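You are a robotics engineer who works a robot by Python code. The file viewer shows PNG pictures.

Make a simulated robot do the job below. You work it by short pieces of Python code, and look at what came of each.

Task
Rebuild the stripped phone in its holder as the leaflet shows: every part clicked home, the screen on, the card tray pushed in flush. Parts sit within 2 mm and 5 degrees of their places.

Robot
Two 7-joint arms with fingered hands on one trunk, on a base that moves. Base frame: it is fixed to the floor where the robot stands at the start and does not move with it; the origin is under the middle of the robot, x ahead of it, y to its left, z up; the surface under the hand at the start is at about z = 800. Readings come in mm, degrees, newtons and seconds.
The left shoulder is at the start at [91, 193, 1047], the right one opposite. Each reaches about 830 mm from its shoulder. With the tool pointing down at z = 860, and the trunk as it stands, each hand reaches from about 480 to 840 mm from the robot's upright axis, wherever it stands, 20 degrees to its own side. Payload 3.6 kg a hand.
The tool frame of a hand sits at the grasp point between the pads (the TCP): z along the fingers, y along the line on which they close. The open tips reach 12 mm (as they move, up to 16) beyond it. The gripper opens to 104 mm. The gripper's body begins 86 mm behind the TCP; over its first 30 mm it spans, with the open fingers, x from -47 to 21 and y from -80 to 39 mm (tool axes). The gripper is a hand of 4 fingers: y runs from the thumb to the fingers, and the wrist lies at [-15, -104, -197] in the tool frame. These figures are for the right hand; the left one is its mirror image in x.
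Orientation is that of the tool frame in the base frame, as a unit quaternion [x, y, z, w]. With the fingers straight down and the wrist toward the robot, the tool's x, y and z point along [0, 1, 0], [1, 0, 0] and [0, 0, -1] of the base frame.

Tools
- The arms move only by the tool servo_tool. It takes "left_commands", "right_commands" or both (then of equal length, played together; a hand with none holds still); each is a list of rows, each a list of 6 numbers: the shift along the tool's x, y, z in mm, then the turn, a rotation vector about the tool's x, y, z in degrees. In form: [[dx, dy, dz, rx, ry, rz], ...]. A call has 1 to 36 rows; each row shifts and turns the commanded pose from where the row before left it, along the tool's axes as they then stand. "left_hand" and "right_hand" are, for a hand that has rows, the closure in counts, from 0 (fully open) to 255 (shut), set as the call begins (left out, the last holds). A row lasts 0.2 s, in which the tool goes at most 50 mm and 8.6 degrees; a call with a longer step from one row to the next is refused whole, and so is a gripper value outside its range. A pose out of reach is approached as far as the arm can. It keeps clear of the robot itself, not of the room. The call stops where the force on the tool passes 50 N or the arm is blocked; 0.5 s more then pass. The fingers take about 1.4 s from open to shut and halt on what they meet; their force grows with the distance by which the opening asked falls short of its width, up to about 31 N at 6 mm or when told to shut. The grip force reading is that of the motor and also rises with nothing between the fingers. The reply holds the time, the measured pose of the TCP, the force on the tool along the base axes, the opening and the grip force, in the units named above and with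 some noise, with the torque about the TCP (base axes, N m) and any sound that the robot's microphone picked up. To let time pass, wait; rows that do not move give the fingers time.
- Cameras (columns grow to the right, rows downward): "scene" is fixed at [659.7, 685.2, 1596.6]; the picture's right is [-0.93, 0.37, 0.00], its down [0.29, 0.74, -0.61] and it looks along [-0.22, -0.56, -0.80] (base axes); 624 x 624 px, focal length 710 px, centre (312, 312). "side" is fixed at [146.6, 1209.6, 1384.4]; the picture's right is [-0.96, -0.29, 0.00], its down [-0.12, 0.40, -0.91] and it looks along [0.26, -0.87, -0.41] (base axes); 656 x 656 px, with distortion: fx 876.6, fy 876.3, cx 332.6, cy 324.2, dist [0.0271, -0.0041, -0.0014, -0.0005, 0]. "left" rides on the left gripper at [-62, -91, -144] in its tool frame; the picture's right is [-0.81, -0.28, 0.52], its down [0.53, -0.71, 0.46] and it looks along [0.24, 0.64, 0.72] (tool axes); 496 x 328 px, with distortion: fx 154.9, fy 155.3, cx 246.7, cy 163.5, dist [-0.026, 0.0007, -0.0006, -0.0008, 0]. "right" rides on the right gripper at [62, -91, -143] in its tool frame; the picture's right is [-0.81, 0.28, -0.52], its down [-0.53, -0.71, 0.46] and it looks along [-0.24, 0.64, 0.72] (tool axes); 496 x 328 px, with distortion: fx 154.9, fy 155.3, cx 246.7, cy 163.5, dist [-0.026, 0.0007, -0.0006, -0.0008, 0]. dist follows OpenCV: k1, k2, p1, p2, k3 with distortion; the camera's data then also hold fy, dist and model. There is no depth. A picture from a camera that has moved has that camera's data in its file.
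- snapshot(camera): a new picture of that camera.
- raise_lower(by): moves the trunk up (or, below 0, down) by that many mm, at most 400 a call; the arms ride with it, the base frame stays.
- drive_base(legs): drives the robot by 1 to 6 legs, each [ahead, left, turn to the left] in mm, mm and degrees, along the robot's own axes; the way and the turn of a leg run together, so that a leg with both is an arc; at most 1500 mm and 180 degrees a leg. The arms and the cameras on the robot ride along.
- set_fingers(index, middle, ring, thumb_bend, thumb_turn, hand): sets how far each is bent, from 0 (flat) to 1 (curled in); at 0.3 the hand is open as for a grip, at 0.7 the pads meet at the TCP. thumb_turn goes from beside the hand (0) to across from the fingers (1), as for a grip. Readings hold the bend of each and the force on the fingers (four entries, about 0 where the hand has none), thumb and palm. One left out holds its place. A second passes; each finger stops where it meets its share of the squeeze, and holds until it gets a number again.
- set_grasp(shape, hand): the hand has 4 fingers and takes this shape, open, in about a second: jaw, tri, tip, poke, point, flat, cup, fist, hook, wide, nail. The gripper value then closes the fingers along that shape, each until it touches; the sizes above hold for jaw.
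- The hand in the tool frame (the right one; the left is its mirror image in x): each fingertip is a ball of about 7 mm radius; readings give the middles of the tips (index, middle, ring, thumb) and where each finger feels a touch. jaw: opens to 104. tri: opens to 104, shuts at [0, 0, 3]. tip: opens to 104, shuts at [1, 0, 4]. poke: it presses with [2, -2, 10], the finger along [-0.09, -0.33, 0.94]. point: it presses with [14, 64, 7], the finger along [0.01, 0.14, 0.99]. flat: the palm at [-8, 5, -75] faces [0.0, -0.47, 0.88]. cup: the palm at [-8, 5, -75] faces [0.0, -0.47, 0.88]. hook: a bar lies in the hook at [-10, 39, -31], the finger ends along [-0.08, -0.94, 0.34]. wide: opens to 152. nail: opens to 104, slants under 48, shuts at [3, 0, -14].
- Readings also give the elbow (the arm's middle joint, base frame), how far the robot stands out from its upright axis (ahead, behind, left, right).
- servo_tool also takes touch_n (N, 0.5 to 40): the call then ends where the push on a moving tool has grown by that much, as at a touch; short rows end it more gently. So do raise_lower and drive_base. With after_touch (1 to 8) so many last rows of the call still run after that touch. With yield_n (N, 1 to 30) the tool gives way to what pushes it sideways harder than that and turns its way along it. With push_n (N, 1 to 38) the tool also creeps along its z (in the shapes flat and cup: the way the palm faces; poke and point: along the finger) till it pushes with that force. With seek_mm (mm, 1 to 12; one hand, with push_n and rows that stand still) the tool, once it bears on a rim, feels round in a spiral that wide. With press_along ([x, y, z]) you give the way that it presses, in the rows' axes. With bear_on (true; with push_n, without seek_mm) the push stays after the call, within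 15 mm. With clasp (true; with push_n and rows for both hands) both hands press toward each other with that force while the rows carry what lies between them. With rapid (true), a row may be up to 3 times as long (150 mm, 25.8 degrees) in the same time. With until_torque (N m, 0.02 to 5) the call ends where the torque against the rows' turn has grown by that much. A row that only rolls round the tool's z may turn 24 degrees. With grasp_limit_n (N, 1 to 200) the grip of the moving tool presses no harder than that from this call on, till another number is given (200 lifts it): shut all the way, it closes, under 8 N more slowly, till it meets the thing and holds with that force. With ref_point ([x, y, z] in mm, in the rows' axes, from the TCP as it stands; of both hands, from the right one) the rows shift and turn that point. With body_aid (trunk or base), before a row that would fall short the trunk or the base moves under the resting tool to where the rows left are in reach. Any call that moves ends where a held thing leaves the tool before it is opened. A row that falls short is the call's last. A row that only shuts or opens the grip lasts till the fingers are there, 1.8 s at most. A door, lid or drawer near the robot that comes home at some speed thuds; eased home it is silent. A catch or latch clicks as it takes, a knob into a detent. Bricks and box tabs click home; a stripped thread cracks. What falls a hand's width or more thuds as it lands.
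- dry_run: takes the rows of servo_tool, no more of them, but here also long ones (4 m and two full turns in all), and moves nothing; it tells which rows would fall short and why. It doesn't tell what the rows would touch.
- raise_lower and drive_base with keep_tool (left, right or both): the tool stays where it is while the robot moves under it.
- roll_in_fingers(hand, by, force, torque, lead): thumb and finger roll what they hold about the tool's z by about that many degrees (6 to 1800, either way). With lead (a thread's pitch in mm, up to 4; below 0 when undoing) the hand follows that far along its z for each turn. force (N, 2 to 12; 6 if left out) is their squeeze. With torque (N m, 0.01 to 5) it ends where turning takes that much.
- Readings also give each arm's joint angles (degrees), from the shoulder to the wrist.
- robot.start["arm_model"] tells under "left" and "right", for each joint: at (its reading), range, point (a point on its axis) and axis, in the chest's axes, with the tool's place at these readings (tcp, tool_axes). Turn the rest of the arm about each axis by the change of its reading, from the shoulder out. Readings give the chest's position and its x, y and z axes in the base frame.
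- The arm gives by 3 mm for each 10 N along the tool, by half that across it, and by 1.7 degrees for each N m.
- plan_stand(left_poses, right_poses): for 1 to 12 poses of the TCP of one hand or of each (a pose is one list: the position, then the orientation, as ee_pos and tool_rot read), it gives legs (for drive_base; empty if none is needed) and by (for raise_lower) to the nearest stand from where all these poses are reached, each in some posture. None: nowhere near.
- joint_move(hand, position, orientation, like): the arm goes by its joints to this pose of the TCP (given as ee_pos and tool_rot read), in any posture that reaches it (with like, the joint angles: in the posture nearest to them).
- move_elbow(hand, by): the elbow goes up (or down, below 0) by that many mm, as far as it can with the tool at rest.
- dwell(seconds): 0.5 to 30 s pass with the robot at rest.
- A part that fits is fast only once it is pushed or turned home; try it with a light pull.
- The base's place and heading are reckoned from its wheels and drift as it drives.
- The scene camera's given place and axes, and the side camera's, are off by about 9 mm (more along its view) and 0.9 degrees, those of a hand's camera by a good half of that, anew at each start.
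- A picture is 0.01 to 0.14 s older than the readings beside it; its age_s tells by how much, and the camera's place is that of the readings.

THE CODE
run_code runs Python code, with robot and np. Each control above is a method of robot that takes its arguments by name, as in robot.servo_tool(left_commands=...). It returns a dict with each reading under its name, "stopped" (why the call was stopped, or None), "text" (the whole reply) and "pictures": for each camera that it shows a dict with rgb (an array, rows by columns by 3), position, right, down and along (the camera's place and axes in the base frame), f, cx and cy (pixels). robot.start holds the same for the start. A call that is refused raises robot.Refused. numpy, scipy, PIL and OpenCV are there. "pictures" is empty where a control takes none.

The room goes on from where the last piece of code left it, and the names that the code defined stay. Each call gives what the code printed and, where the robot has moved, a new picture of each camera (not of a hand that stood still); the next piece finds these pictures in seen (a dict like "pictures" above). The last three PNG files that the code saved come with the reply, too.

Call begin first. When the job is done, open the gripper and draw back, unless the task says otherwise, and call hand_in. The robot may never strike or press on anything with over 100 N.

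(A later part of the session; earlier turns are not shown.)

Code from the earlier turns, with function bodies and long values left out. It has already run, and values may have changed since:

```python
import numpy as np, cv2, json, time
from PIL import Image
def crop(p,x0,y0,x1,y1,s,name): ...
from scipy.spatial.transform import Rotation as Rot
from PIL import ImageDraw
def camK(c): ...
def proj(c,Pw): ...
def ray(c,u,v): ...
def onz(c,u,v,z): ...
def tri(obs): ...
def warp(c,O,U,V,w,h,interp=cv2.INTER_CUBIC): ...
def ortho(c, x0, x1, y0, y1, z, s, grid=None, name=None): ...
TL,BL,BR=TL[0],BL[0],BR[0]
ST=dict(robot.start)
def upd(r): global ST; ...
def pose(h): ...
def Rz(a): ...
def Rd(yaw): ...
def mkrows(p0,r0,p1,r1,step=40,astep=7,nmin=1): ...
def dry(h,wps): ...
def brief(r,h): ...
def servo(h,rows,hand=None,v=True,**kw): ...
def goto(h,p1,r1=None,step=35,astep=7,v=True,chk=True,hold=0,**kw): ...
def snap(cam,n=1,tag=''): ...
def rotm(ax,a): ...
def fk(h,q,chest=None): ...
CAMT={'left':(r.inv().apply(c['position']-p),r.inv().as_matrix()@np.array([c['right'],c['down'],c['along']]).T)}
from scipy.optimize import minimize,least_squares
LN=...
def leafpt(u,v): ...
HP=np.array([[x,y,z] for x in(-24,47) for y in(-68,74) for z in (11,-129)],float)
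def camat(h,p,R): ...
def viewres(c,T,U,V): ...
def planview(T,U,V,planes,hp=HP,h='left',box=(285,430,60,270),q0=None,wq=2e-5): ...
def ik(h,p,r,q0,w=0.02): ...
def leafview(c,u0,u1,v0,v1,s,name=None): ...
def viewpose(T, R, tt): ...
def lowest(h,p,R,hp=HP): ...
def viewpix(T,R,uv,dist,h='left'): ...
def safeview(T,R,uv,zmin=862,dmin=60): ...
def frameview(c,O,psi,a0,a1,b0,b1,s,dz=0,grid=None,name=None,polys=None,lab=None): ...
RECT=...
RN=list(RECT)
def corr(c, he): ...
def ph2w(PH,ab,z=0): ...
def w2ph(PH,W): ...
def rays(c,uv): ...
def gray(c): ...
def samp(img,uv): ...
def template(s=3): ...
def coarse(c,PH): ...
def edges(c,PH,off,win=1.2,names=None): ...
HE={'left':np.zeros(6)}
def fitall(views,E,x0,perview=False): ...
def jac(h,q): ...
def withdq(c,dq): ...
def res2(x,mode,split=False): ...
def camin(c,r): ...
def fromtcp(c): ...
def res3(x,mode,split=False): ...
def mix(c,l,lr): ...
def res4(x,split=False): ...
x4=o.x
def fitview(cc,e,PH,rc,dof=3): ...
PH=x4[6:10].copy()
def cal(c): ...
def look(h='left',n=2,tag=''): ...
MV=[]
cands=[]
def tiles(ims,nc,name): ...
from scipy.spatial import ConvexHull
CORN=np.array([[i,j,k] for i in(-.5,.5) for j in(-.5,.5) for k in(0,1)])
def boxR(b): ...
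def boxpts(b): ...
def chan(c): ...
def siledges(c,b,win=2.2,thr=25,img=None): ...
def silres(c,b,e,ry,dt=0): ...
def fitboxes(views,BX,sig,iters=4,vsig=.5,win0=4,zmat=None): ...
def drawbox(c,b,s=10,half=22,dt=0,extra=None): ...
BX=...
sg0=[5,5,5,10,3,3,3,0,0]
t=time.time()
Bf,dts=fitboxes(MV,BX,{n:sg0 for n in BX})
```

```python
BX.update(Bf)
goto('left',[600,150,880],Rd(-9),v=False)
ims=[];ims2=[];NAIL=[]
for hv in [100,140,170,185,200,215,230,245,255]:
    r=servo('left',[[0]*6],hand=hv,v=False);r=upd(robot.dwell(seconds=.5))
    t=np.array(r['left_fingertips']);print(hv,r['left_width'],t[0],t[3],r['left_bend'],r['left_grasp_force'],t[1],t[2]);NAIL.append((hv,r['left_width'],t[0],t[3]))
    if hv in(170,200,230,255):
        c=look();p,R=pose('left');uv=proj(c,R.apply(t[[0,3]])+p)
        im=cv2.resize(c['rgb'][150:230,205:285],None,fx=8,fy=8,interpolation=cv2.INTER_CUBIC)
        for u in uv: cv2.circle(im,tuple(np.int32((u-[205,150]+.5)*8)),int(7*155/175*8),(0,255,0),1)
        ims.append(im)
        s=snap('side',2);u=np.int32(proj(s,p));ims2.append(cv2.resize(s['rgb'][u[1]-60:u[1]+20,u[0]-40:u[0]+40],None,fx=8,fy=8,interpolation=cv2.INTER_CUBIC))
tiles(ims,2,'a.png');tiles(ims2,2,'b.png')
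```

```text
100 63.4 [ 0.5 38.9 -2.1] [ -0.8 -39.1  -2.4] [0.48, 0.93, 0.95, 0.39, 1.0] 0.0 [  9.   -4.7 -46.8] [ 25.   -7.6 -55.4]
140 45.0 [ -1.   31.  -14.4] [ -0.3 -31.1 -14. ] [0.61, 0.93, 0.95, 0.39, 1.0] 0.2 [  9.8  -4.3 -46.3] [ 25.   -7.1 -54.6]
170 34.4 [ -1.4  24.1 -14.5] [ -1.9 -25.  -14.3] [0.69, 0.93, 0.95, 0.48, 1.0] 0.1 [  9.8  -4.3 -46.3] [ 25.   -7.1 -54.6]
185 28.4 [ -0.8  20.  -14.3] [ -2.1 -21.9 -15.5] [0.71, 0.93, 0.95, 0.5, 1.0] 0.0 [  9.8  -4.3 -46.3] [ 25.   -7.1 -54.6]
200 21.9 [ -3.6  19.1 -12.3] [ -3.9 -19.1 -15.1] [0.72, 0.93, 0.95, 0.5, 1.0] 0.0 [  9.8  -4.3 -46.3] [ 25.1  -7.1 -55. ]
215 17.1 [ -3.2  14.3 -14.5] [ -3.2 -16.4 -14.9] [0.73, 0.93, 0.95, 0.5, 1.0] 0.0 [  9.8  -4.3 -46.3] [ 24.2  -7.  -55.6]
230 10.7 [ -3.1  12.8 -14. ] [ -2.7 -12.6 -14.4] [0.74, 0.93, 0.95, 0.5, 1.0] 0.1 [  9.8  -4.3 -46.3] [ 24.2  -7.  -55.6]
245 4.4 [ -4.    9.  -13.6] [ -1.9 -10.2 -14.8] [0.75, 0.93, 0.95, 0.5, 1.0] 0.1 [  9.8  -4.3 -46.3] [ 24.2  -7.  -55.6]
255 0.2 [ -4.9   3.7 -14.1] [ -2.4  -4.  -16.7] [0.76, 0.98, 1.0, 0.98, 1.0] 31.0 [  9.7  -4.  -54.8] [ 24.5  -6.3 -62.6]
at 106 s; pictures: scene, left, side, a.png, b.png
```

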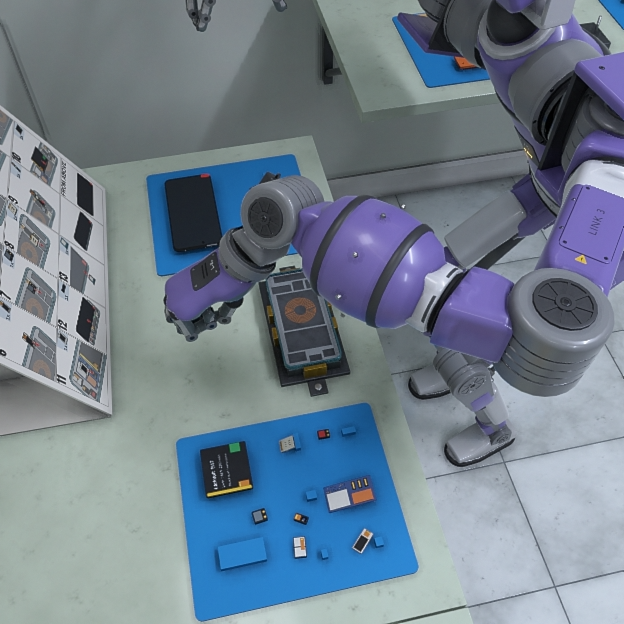

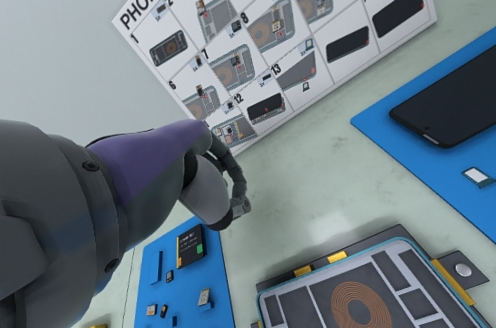

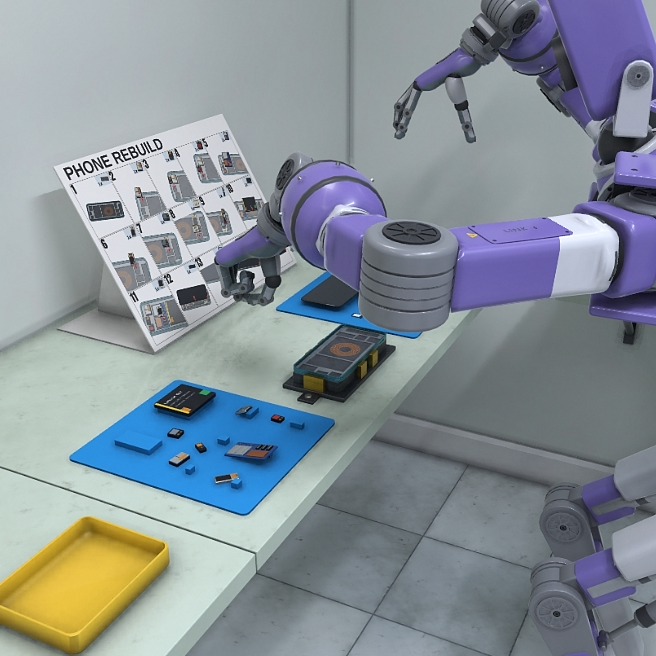

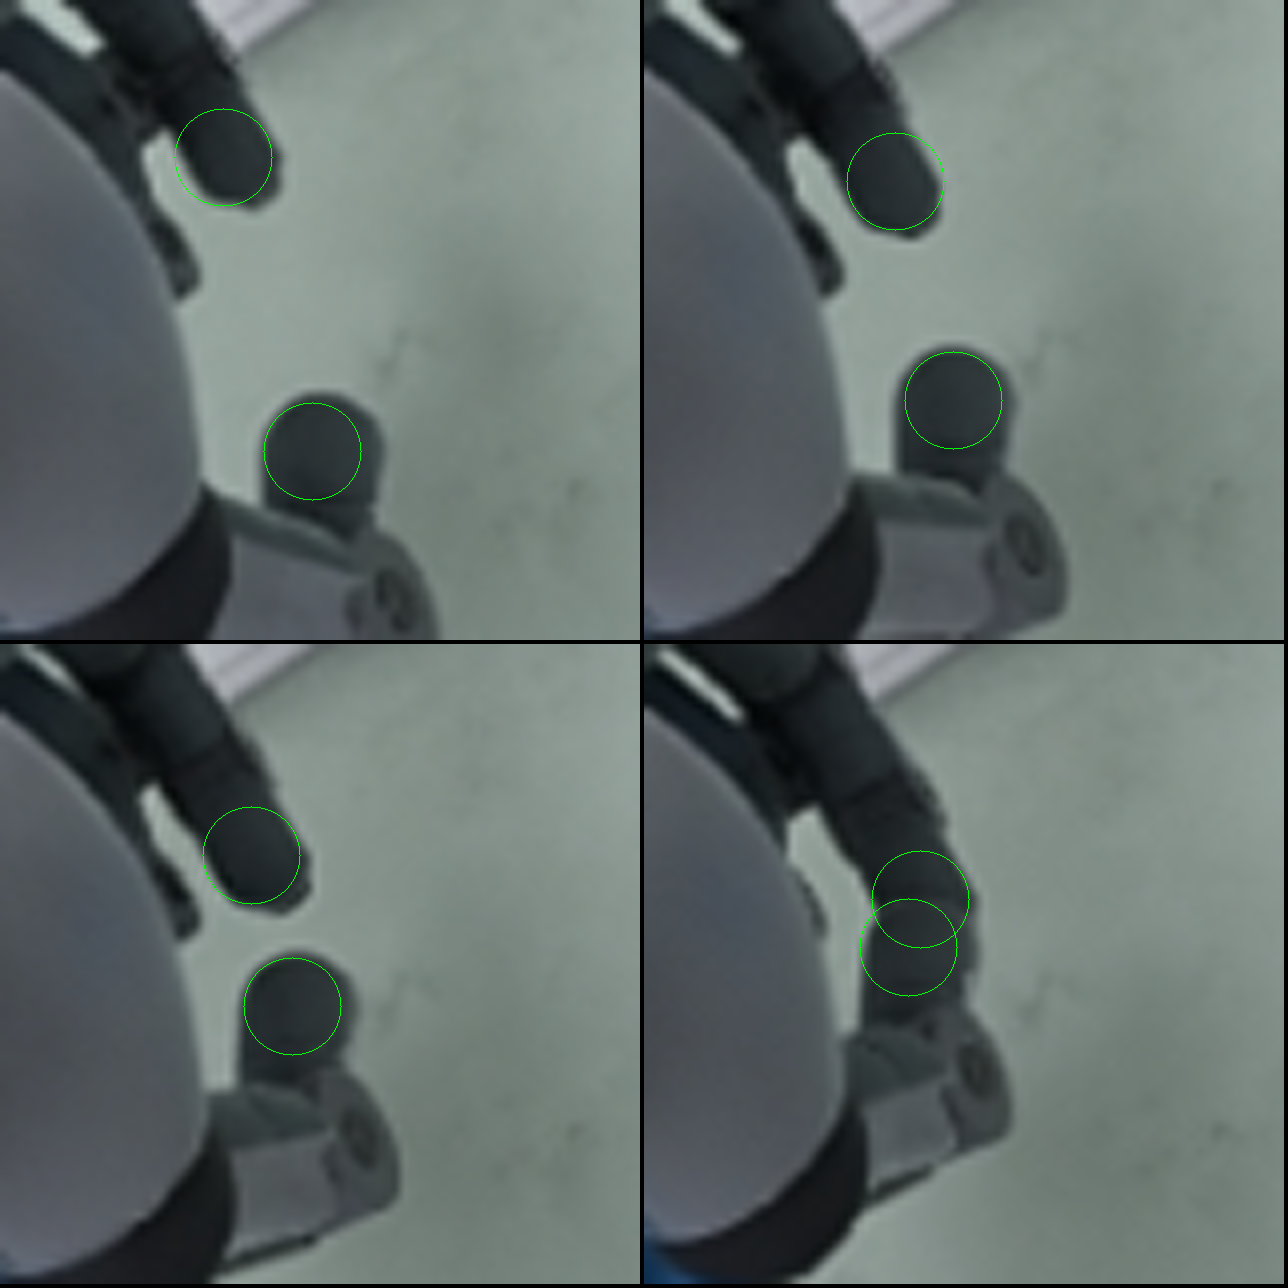

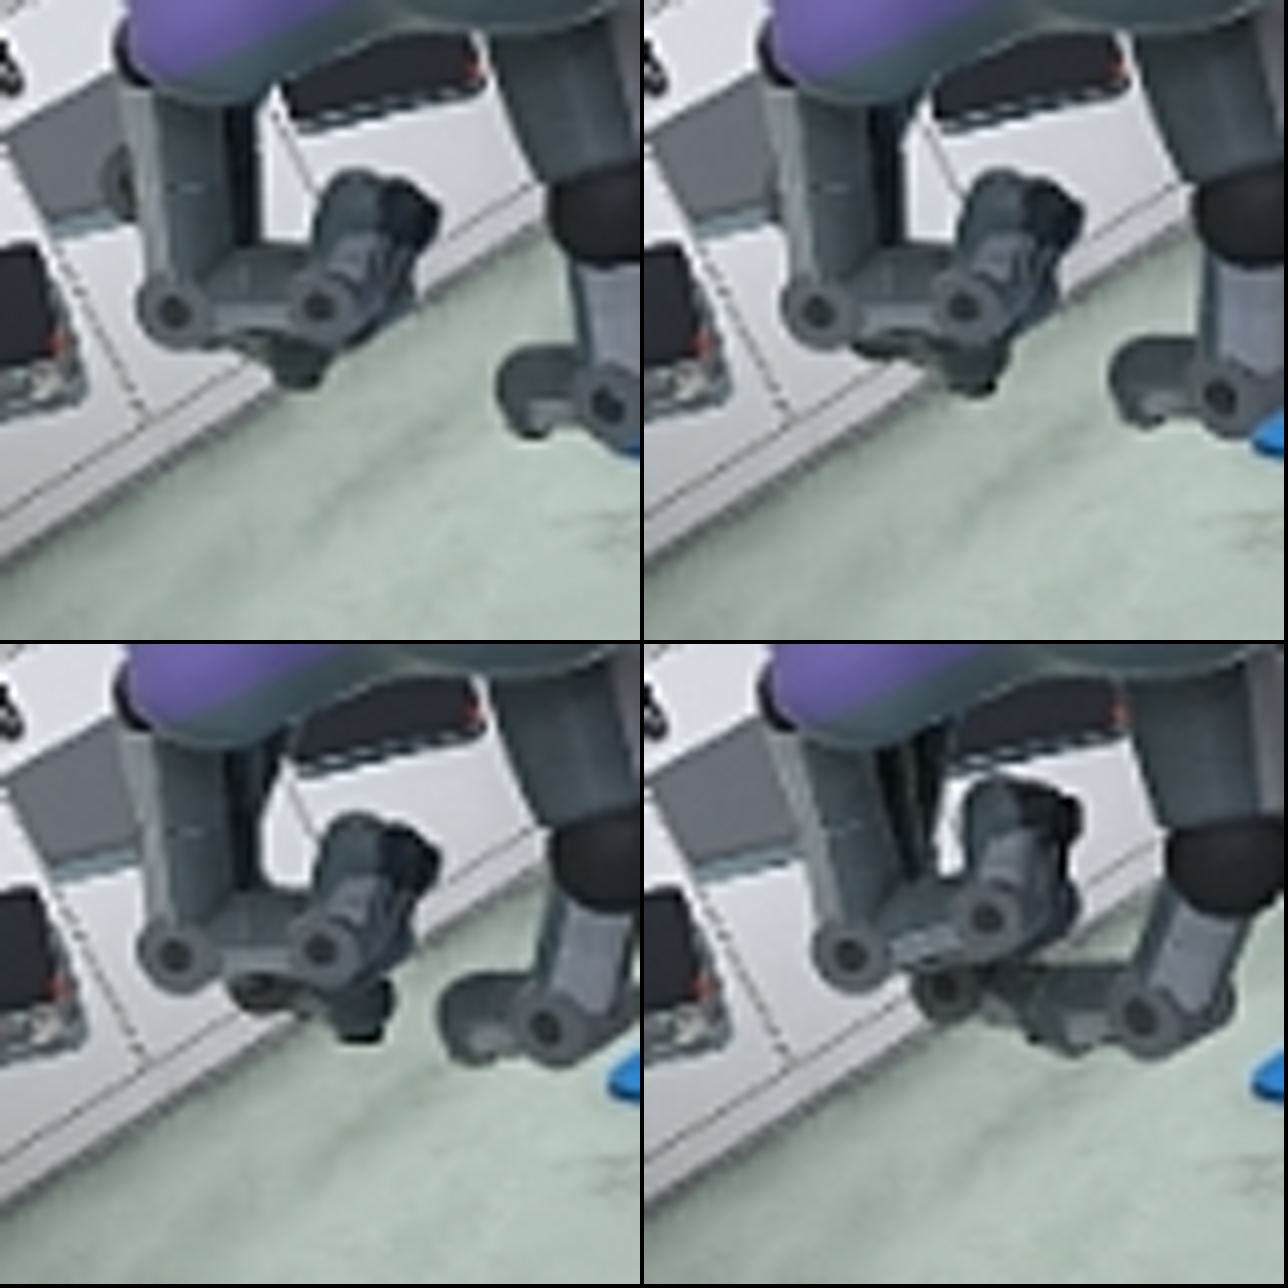

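```python
servo('left',[[0]*6],hand=200,v=False)
goto('left',[560,430,960],Rd(0),v=False)
upd(robot.set_grasp(shape='poke',hand='right'));print(ST['right_fingertips'])
c=snap('right');p,r=pose('right')
CAMT['right']=(np.array([62.,-91,-143.3]),r.inv().as_matrix()@np.array([c['right'],c['down'],c['along']]).T);print(CAMT['right'],r.inv().apply(c['position']-p))
HPR=np.array([[x,y,z] for x in(-47,24) for y in(-55,41) for z in (11,-129)],float)
def lowest(h,p,R,hp=None):
    if hp is None: hp=HP if h=='left' else HPR
    return min((R.apply(hp)+p)[:,2].min(),(p+R.apply(CAMT[h][0]))[2]-25,(p+R.apply([15 if h=='left' else -15,-104,-197]))[2]-60)
def safeview(T,R,uv,zmin=862,dmin=60,h='left'):
    for d in np.arange(dmin,500,3):
        p=viewpix(T,R,uv,d,h)
        if lowest(h,p,R)>=zmin: return p,d
cands=[]
for yaw,tilt,uv in [(0,(0,-10),(150,170)),(10,(0,-40),(120,170)),(50,(0,-35),(120,170)),(90,(0,-30),(120,170)),(100,(0,0),(160,170)),(50,(20,-10),(150,200)),(50,(-20,-20),(130,140)),(-25,(0,-30),(120,170))]:
    R=Rd(yaw)*Rot.from_euler('xy',tilt,degrees=True)
    p,d=safeview(PH[:3],R,uv,858,h='right');cands.append((p,R));print(p,d)
print(dry('right',[(np.array([480,-80,950.]),Rd(0))]+cands)['text'])
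```

```text
[[1.7, 6.7, 5.5], [-9.5, -2.7, -45.3], [-25.3, -7.3, -51.6], [11.5, 1.1, -39.0]]
(array([  62. ,  -91. , -143.3]), array([[-0.81, -0.53, -0.24],
       [ 0.28, -0.71,  0.65],
       [-0.52,  0.46,  0.72]])) [  62.54  -90.28 -143.3 ]
[486.79  33.26 873.26] 192
[530.76  47.36 884.31] 144
[569.21 103.63 881.7 ] 150
[564.08 172.21 881.75] 159
[561.64 152.02 871.66] 210
[563.37 121.79 887.88] 216
[555.96  49.53 893.77] 201
[466.32  21.94 881.75] 159
every row is in reach
right fingertips at the last pose, as now bent (base frame): [[472.0, 20.0, 876.0], [471.0, 38.0, 925.0], [463.0, 30.0, 939.0], [480.0, 48.0, 910.0]]
at 111 s; pictures: scene, right, left, side
```

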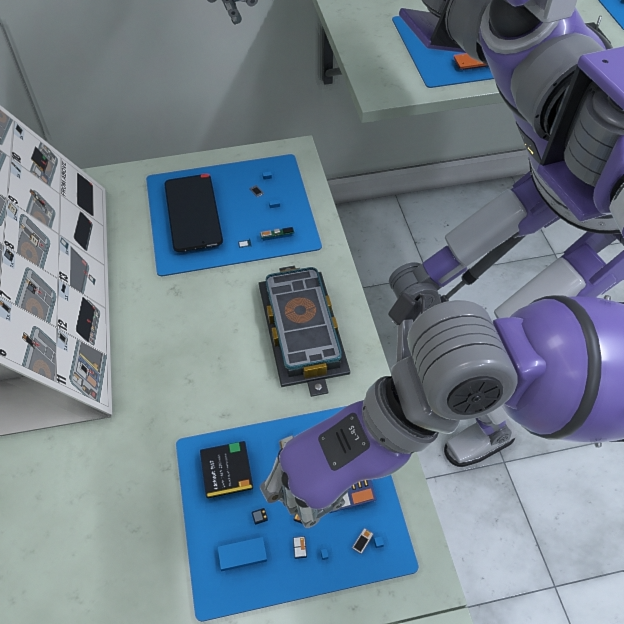

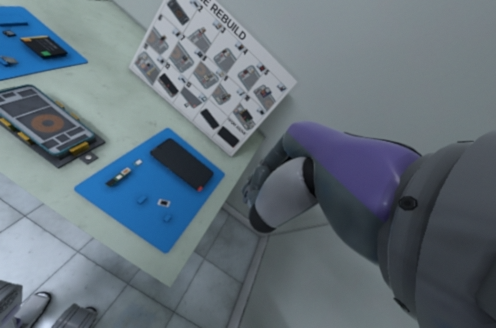

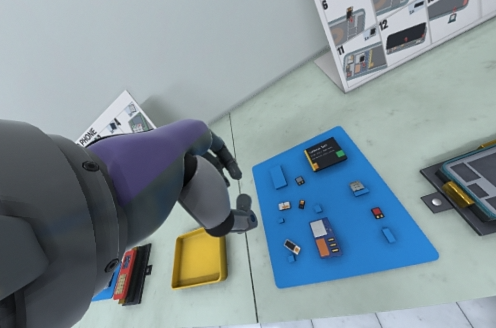

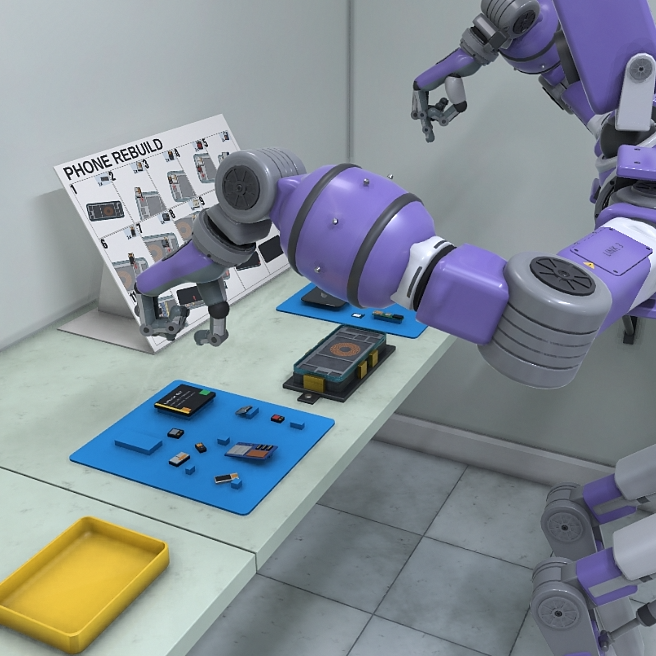

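```python
goto('right',[480,-80,950],Rd(0),v=False)
CR_=[]
for p,R in cands:
    o=goto('right',p,R,hold=3,v=False);c=snap('right',3,'phone');CR_.append(c);print(o['stopped'],ST['right_ee_pos'],ST['right_elbow'])
goto('right',[480,-120,960],Rd(0),v=False)
he=np.zeros(6);RC=np.array([RECT[n] for n in RN])
for it in range(3):
    ER=[]
    for c in CR_:
        cc=corr(mix(c,.4,.15),he);off,mx=coarse(cc,PH) if it<2 else (np.zeros(2),0);ER.append(edges(cc,PH,off,1.6))
    RYr=[rays(c,e[:,2:4]) for c,e in zip(CR_,ER)]
    def resr(y,split=False):
        o=[]
        for c,e,ry in zip(CR_,ER,RYr):
            K,d,R,t=camK(corr(mix(c,.4,.15),y));w=ry@R;W=t+w*((PH[2]-t[2])/w[:,2])[:,None];ab=w2ph(PH,W)
            k=e[:,0].astype(int);ee=e[:,1].astype(int);r=np.where(ee<2,ab[:,0],ab[:,1])-RC[k,ee]
            o.append((r,ee) if split else r*np.minimum(e[:,4],1.5))
        return o if split else np.concatenate(o)
    he=least_squares(resr,he,loss='soft_l1',f_scale=.3).x;print(he)
print(np.round([[len(r),np.median(r[ee<2]),np.median(r[ee>=2])] for r,ee in resr(he,True)],1))
HE['right']=he
def rpoly(n): r=RECT[n];return [(r[0],r[2]),(r[0],r[3]),(r[1],r[3]),(r[1],r[2])]
tiles([frameview(cal(c),PH[:3],PH[3],-48,48,-78,100,4,polys=[rpoly(n) for n in RN]) for c in CR_[:6]],2,'a.png')
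```

```text
None [484.0, 31.2, 873.4] [401.5, -235.7, 1070.3]
None [530.0, 48.1, 884.2] [396.2, -140.7, 1107.6]
None [571.3, 103.3, 880.5] [401.8, -195.6, 1090.9]
None [563.1, 172.2, 883.0] [403.1, -208.2, 1079.3]
None [560.6, 151.3, 872.0] [406.4, -162.0, 1046.5]
None [563.7, 122.0, 888.8] [394.8, -144.3, 1112.5]
None [556.5, 50.5, 893.3] [368.5, -331.6, 1088.5]
None [466.3, 21.9, 879.4] [390.2, -141.2, 1125.2]
[-4.55 -2.11  2.05 -0.07  0.99 -0.29]
[-4.19 -2.32  2.2  -0.12  0.85 -0.33]
[-4.19 -2.31  2.2  -0.12  0.85 -0.32]
[[405.    0.2  -0.2]
 [348.    0.1   0.2]
 [405.    0.2   0. ]
 [380.   -0.   -0.6]
 [405.   -0.6  -0.8]
 [405.   -0.2   0. ]
 [392.    1.1   0.7]
 [288.   -0.1  -0. ]]
at 131 s; pictures: scene, right, side, a.png
```

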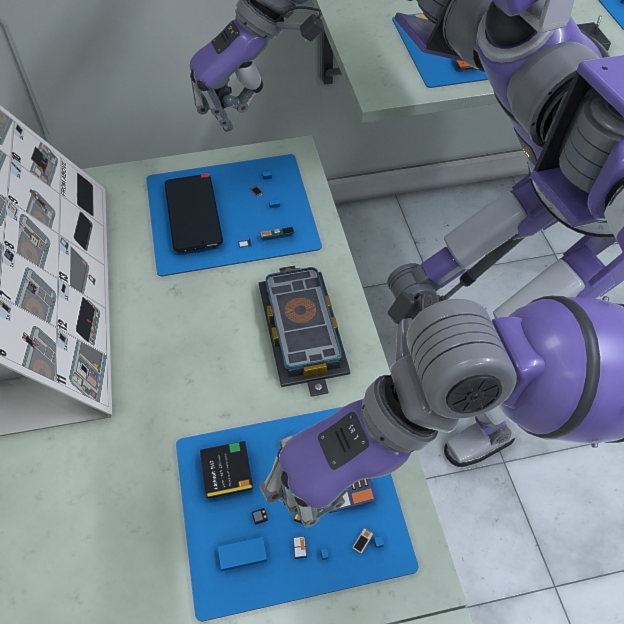

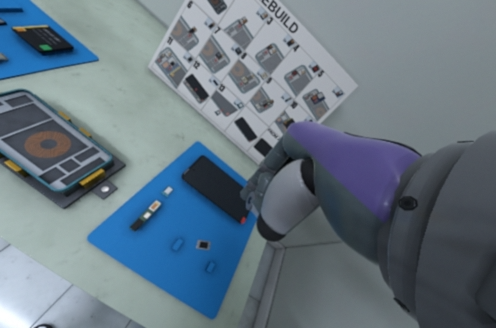

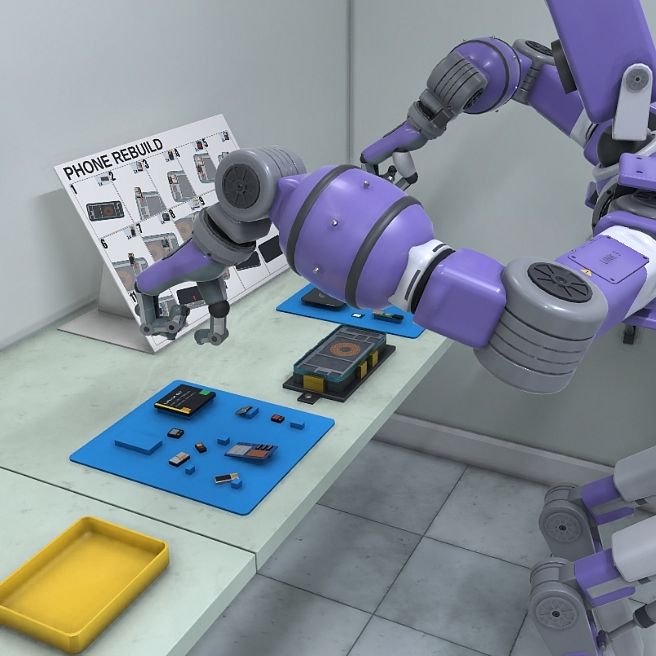

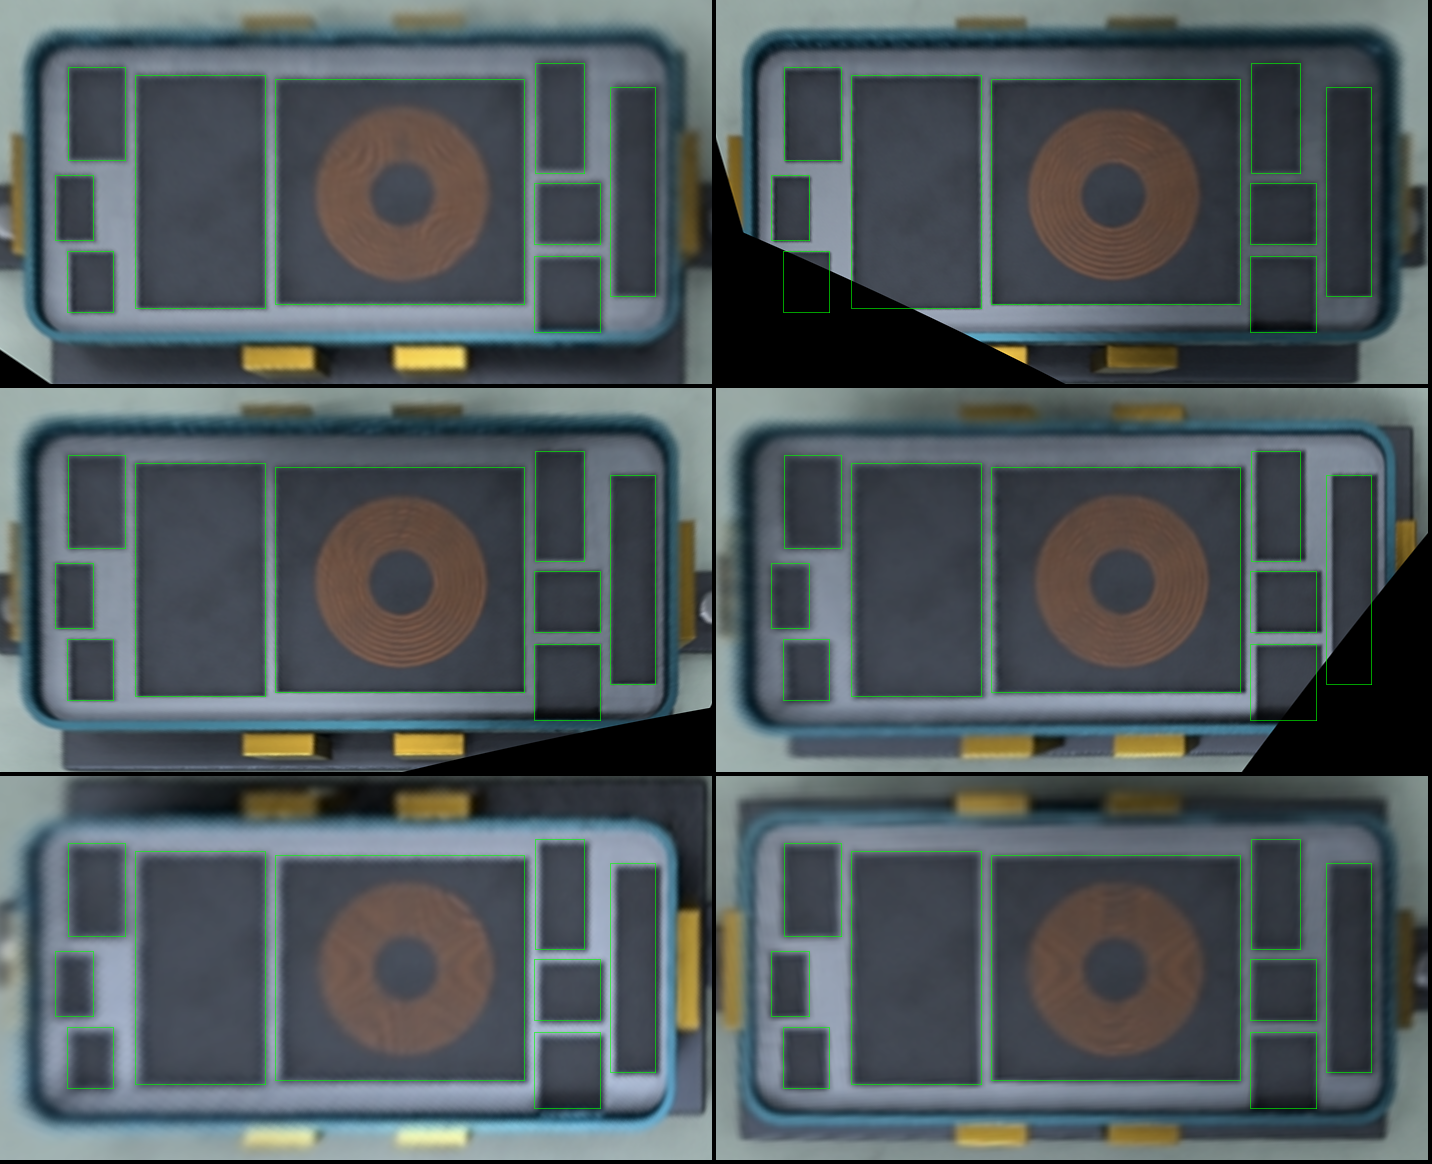

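```python
upd(robot.set_grasp(shape='nail',hand='right'))
goto('right',[560,40,1020],Rd(20),v=False)
servo('right',[[0]*6],hand=215,v=False)
p,R=pose('right');T=p+R.apply([3,0,-14]);n=R.apply([1,0,0])
print(T,n,ST['right_elbow'])
best=[]
for yaw,tilt in [(-60,(0,60)),(-80,(0,50)),(-40,(-40,30)),(-90,(-40,30))]:
    R1=Rd(yaw)*Rot.from_euler('xy',tilt,degrees=True);p1=viewpix(T,R1,(380,170),200)
    q,e=ik('left',p1,R1,np.array(ST['left_joint angles']))
    best.append(planview(T,R.apply([0,1,0]),R.apply([0,0,1]),[(np.array([0,0,840.]),np.array([0,0,1.]),20),(BL,LN,40),(T,n,75)],q0=q,box=(300,420,70,250)))
```

```text
[ 558.12   44.31 1033.9 ] [-0.35  0.94 -0.  ] [370.0, -276.4, 1164.2]
view [510.55 143.77 921.36] z [-0.4  -0.43 -0.81] y [ 0.84  0.18 -0.51] uv [420.82  69.58] res [2.51 2.03] cl -0.1 q [132.  54. -82. 104.  97. -84.  75.]
view [520.86 147.52 920.85] z [-0.32 -0.4  -0.86] y [ 0.88  0.2  -0.42] uv [420.8   69.57] res [2.52 2.03] cl -0.1 q [126.  54. -75. 107.  89. -85.  75.]
view [547.83 157.24 924.53] z [-0.1  -0.33 -0.94] y [ 0.96  0.23 -0.18] uv [420.85  69.59] res [2.52 2.02] cl -0.1 q [120.  54. -68. 113.  73. -85.  76.]
view [ 655.32  211.41 1060.5 ] z [ 0.87 -0.4  -0.29] y [ 0.18 -0.29  0.94] uv [421.38  70.94] res [1.76 1.16] cl 0.2 q [ 78.  60. -31. 106. 124.  -0. -63.]
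at 136 s; pictures: scene, right, side
```

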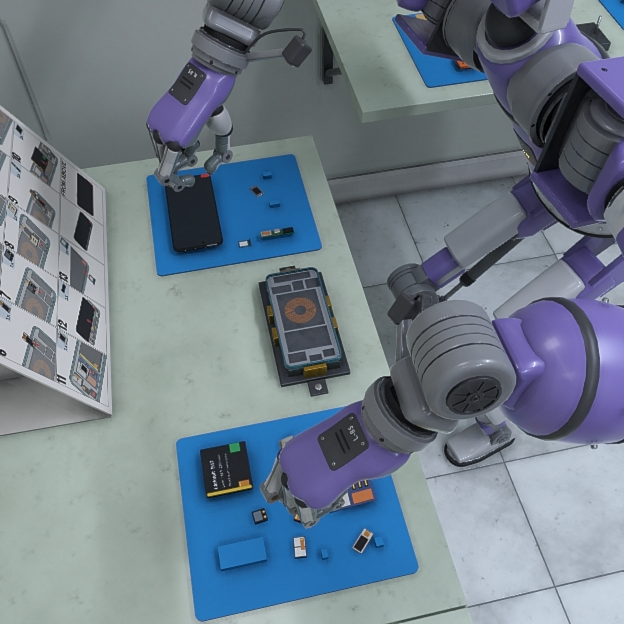

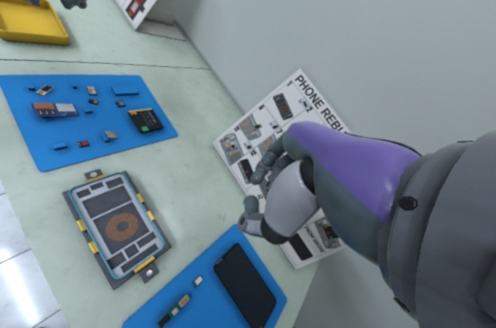

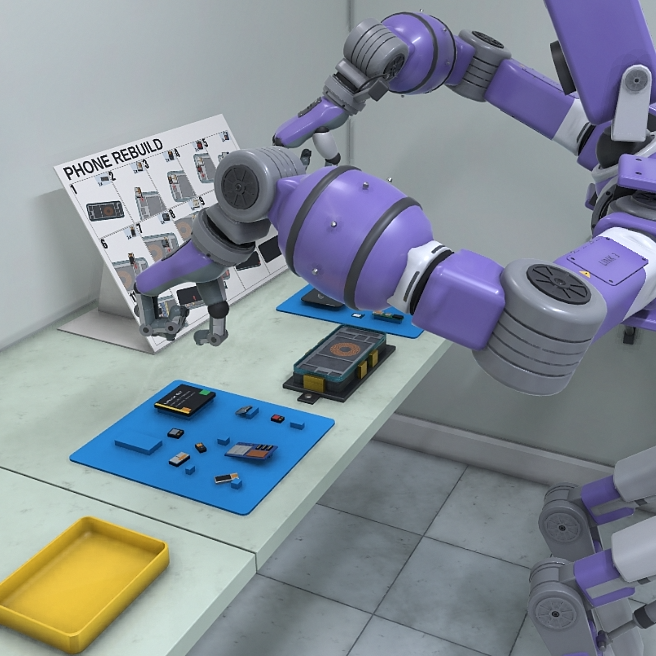

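```python
goto('left',best[2][0]+n*60,best[2][1],v=False)
goto('left',best[2][0]+n*5,best[2][1],hold=3)
def profile(c,h,s=9,x=0,y0=-50,y1=50,z0=-50,z1=20,tips=True):
    p,R=pose(h);im=warp(c,p+R.apply([x,y0,z0]),R.apply([0,1/s,0]),R.apply([0,0,1/s]),int((y1-y0)*s),int((z1-z0)*s))
    I=Image.fromarray(im);D=ImageDraw.Draw(I,'RGBA')
    for z in range(z0,z1,10): D.line([(0,(z-z0)*s),(I.width,(z-z0)*s)],fill=(255,255,0,60));D.text((2,(z-z0)*s),str(z),fill=(255,0,0))
    for y in range(y0,y1,10): D.line([((y-y0)*s,0),((y-y0)*s,I.height)],fill=(255,255,0,60));D.text(((y-y0)*s,2),str(y),fill=(255,0,0))
    if tips:
        for t in np.array(ST[h+'_fingertips'])[[0,3]]: D.ellipse([(t[1]-7-y0)*s,(t[2]-7-z0)*s,(t[1]+7-y0)*s,(t[2]+7-z0)*s],outline=(0,255,0))
    return np.array(I)
ims=[]
for sh,hv in [('nail',215),('nail',170),('tip',220),('poke',None)]:
    if sh!=ST['right_shape']: upd(robot.set_grasp(shape=sh,hand='right'))
    if hv: servo('right',[[0]*6],hand=hv,v=False)
    upd(robot.dwell(seconds=.5));c=look(n=3);ims.append(profile(c,'right',7.5,x=3));print(ST['right_fingertips'],ST['right_width'])
tiles(ims,2,'a.png')
```

```text
t=138.5 stop=None pos=[546.4 162.9 926.2] F=[-0.7, 0.0, 0.2] w=22.1 gf=0.1 | left_mean force: [0.03, -0.3, -0.07] | right_mean force: [-0.22, 0.27, 0.12] | left joints allow a turn about the tool's z of: [150.0, -140.0]
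[[3.1, 15.4, -12.6], [-8.6, -4.0, -47.0], [-25.3, -7.0, -55.0], [2.1, -15.9, -14.9]] 15.9
[[2.2, 24.7, -14.1], [-8.6, -4.0, -47.0], [-25.3, -7.0, -55.0], [2.1, -24.5, -14.2]] 34.8
[[-0.4, 13.4, 3.3], [-9.2, -2.2, -47.2], [-24.5, -6.8, -55.0], [0.0, -15.2, 2.9]] 13.7
[[2.0, 0.0, 3.1], [-9.0, -3.7, -47.0], [-24.7, -7.3, -55.1], [6.4, -2.1, -40.2]] 0.0
at 146 s; pictures: scene, right, left, side, a.png
```

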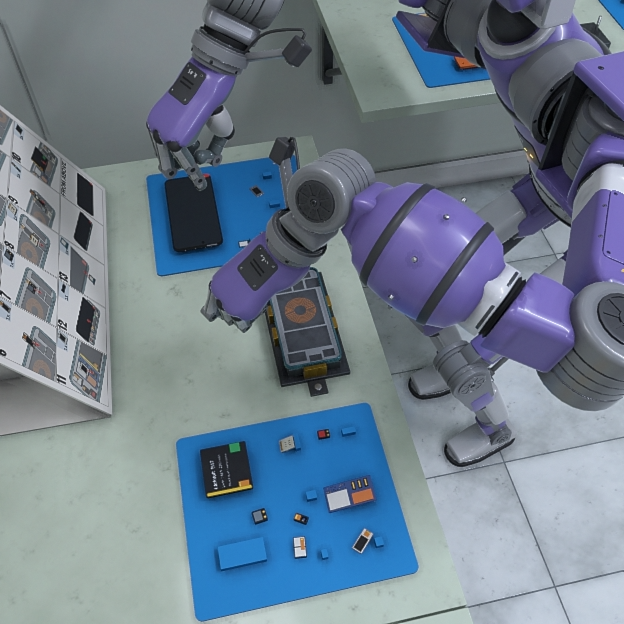

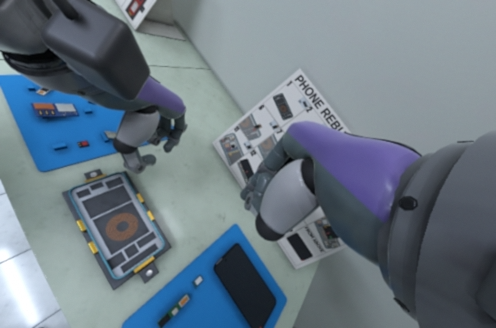

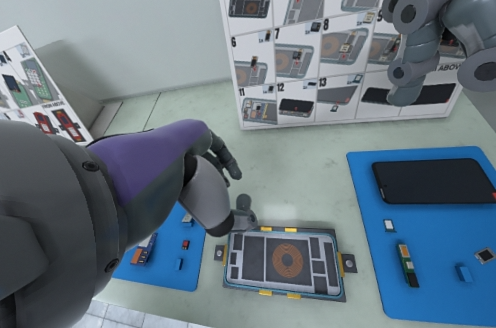

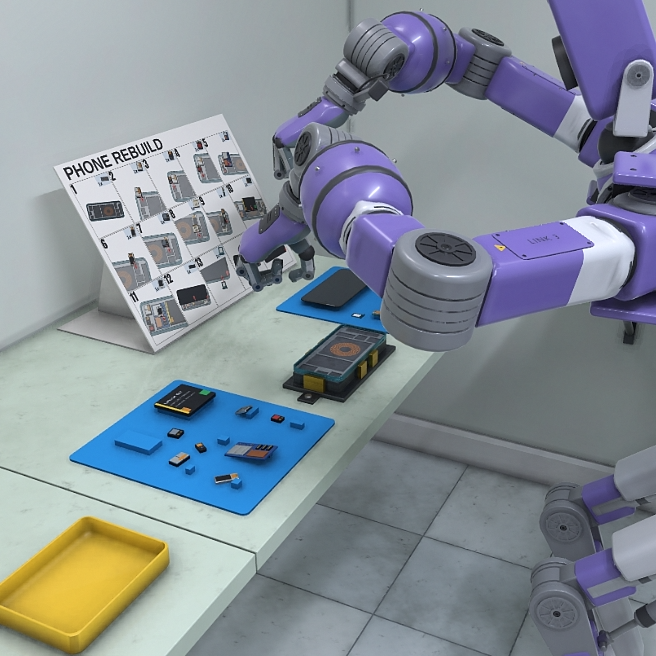

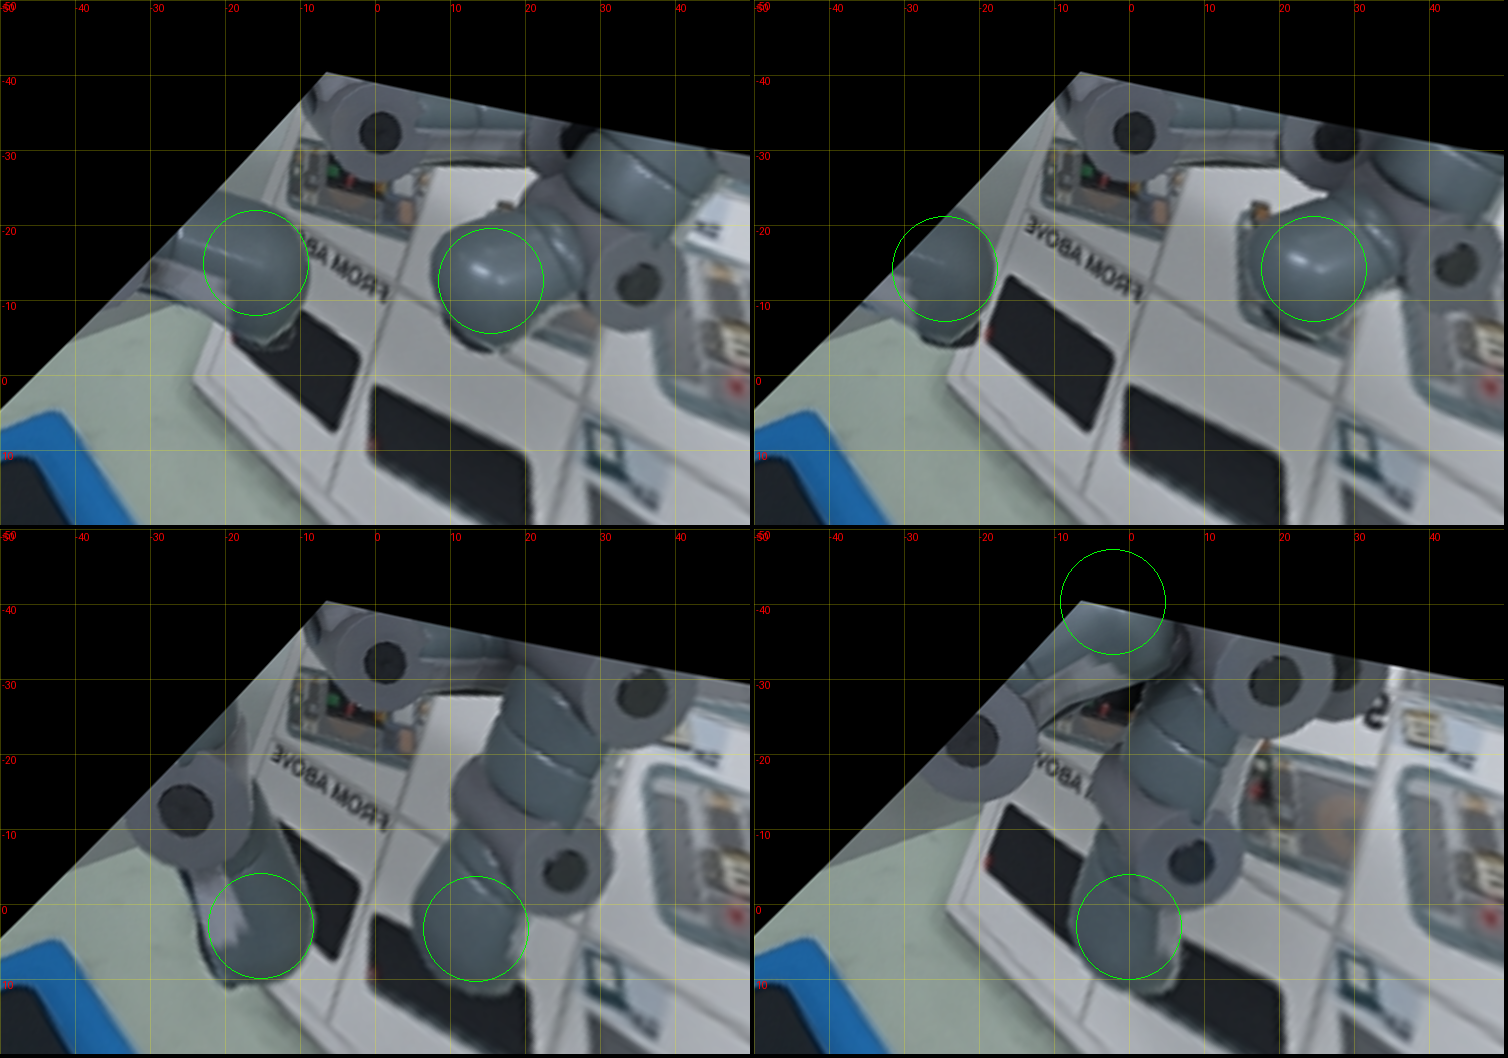

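```python
upd(robot.set_grasp(shape='nail',hand='right'));servo('right',[[0]*6],hand=215,v=False)
p,R=pose('right');print(R.inv().apply(c['position']-p))
t,w=ray(c,405,120);T=t+w*105
xx=-w;zz=R.apply([0,0,1]);zz-=xx*(zz@xx);zz/=np.linalg.norm(zz);R2=Rot.from_matrix(np.array([xx,np.cross(zz,xx),zz]).T);p2=T-R2.apply([3,0,-10])
print(p2,R2.as_matrix().T)
pl,Rl=pose('left')
pts=np.vstack([R2.apply(HPR)+p2,p2+R2.apply([62,-91,-143]),p2+R2.apply([-15,-104,-197])])
print(Rl.inv().apply(pts-pl));print(dry('right',[(p2,R2)])['text'])
```

```text
[105.76 -35.96 -74.36]
[ 530.96   65.19 1016.74] [[-0.43  0.63  0.65]
 [ 0.83  0.56  0.  ]
 [-0.36  0.54 -0.76]]
[[-142.26  -87.34    5.21]
 [-255.83  -75.87  -75.85]
 [-115.15    1.17  -20.24]
 [-228.72   12.64 -101.3 ]
 [-105.9  -114.22  -49.53]
 [-219.47 -102.75 -130.59]
 [ -78.79  -25.71  -74.98]
 [-192.36  -14.24 -156.04]
 [-221.53 -149.17 -158.45]
 [-308.44 -127.58 -126.9 ]]
every row is in reach
right fingertips at the last pose, as now bent (base frame): [[547.0, 69.0, 1029.0], [549.0, 32.0, 1047.0], [556.0, 16.0, 1043.0], [522.0, 50.0, 1030.0]]
at 149 s; pictures: scene, right, side
```

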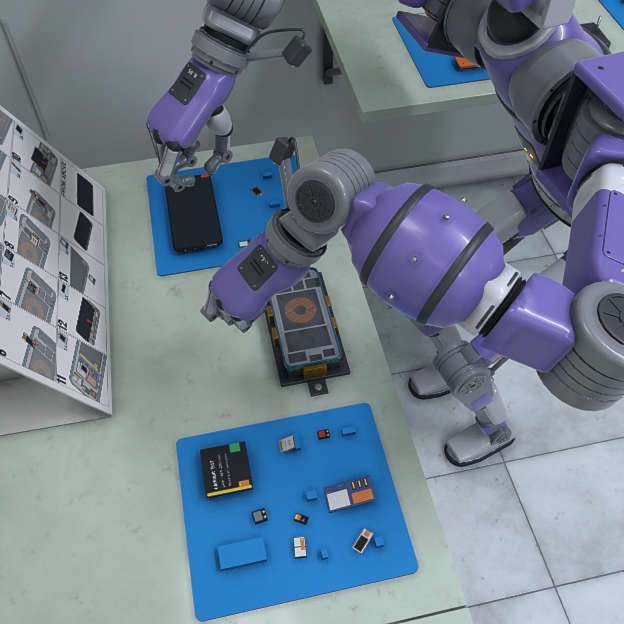

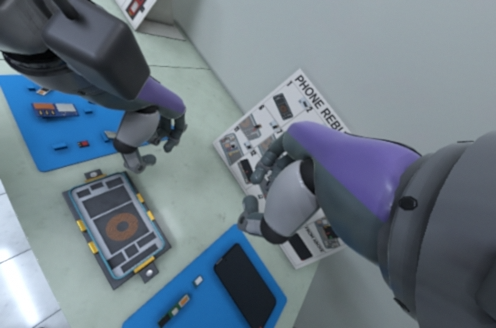

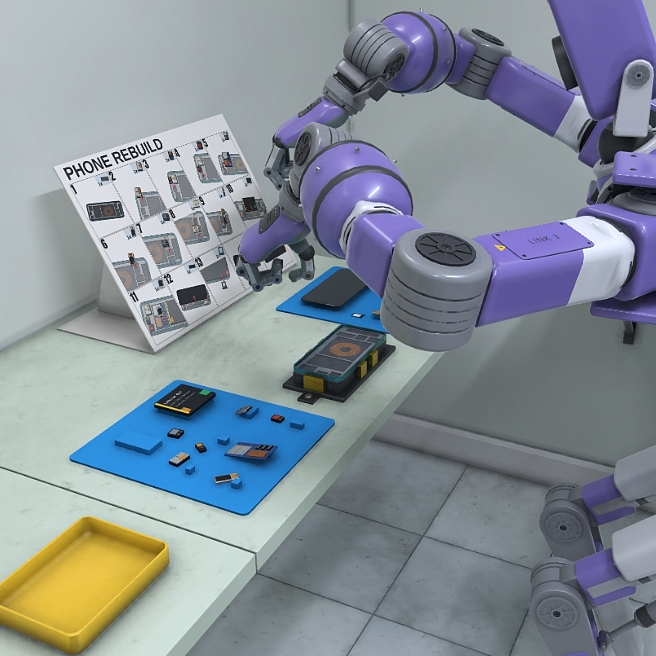

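```python
goto('right',p2,R2,step=20,hold=3)
ims=[]
for sh,hv in [('nail',225),('nail',190),('tip',220),('tip',130)]:
    if sh!=ST['right_shape']: upd(robot.set_grasp(shape=sh,hand='right'))
    if hv: servo('right',[[0]*6],hand=hv,v=False)
    upd(robot.dwell(seconds=.5));c=look(n=3);ims.append(profile(c,'right',7.5,x=3));print(ST['right_fingertips'],ST['right_width'])
tiles(ims,2,'a.png')
```

```text
t=151.5 stop=None pos=[ 531.    64.4 1016.6] F=[-0.1, -1.1, -0.2] w=15.5 gf=0.1 | left_mean force: [-0.06, 0.05, 0.33] | right_mean force: [-0.39, 0.4, 0.44] | right joints allow a turn about the tool's z of: [120.0, -100.0]
[[3.4, 13.9, -13.0], [-9.1, -3.3, -47.2], [-25.0, -6.2, -54.9], [2.0, -14.4, -15.8]] 11.4
[[2.3, 20.7, -13.4], [-9.1, -3.3, -47.2], [-25.0, -6.2, -54.9], [2.2, -20.6, -14.6]] 25.6
[[1.0, 12.4, 3.7], [-9.1, -3.3, -47.2], [-25.1, -7.1, -55.2], [0.1, -14.6, 2.7]] 13.4
[[-0.7, 32.5, 4.0], [-9.1, -3.3, -47.2], [-25.1, -7.1, -55.2], [-0.5, -33.4, 2.7]] 48.9
at 159 s; pictures: scene, right, side, a.png
```

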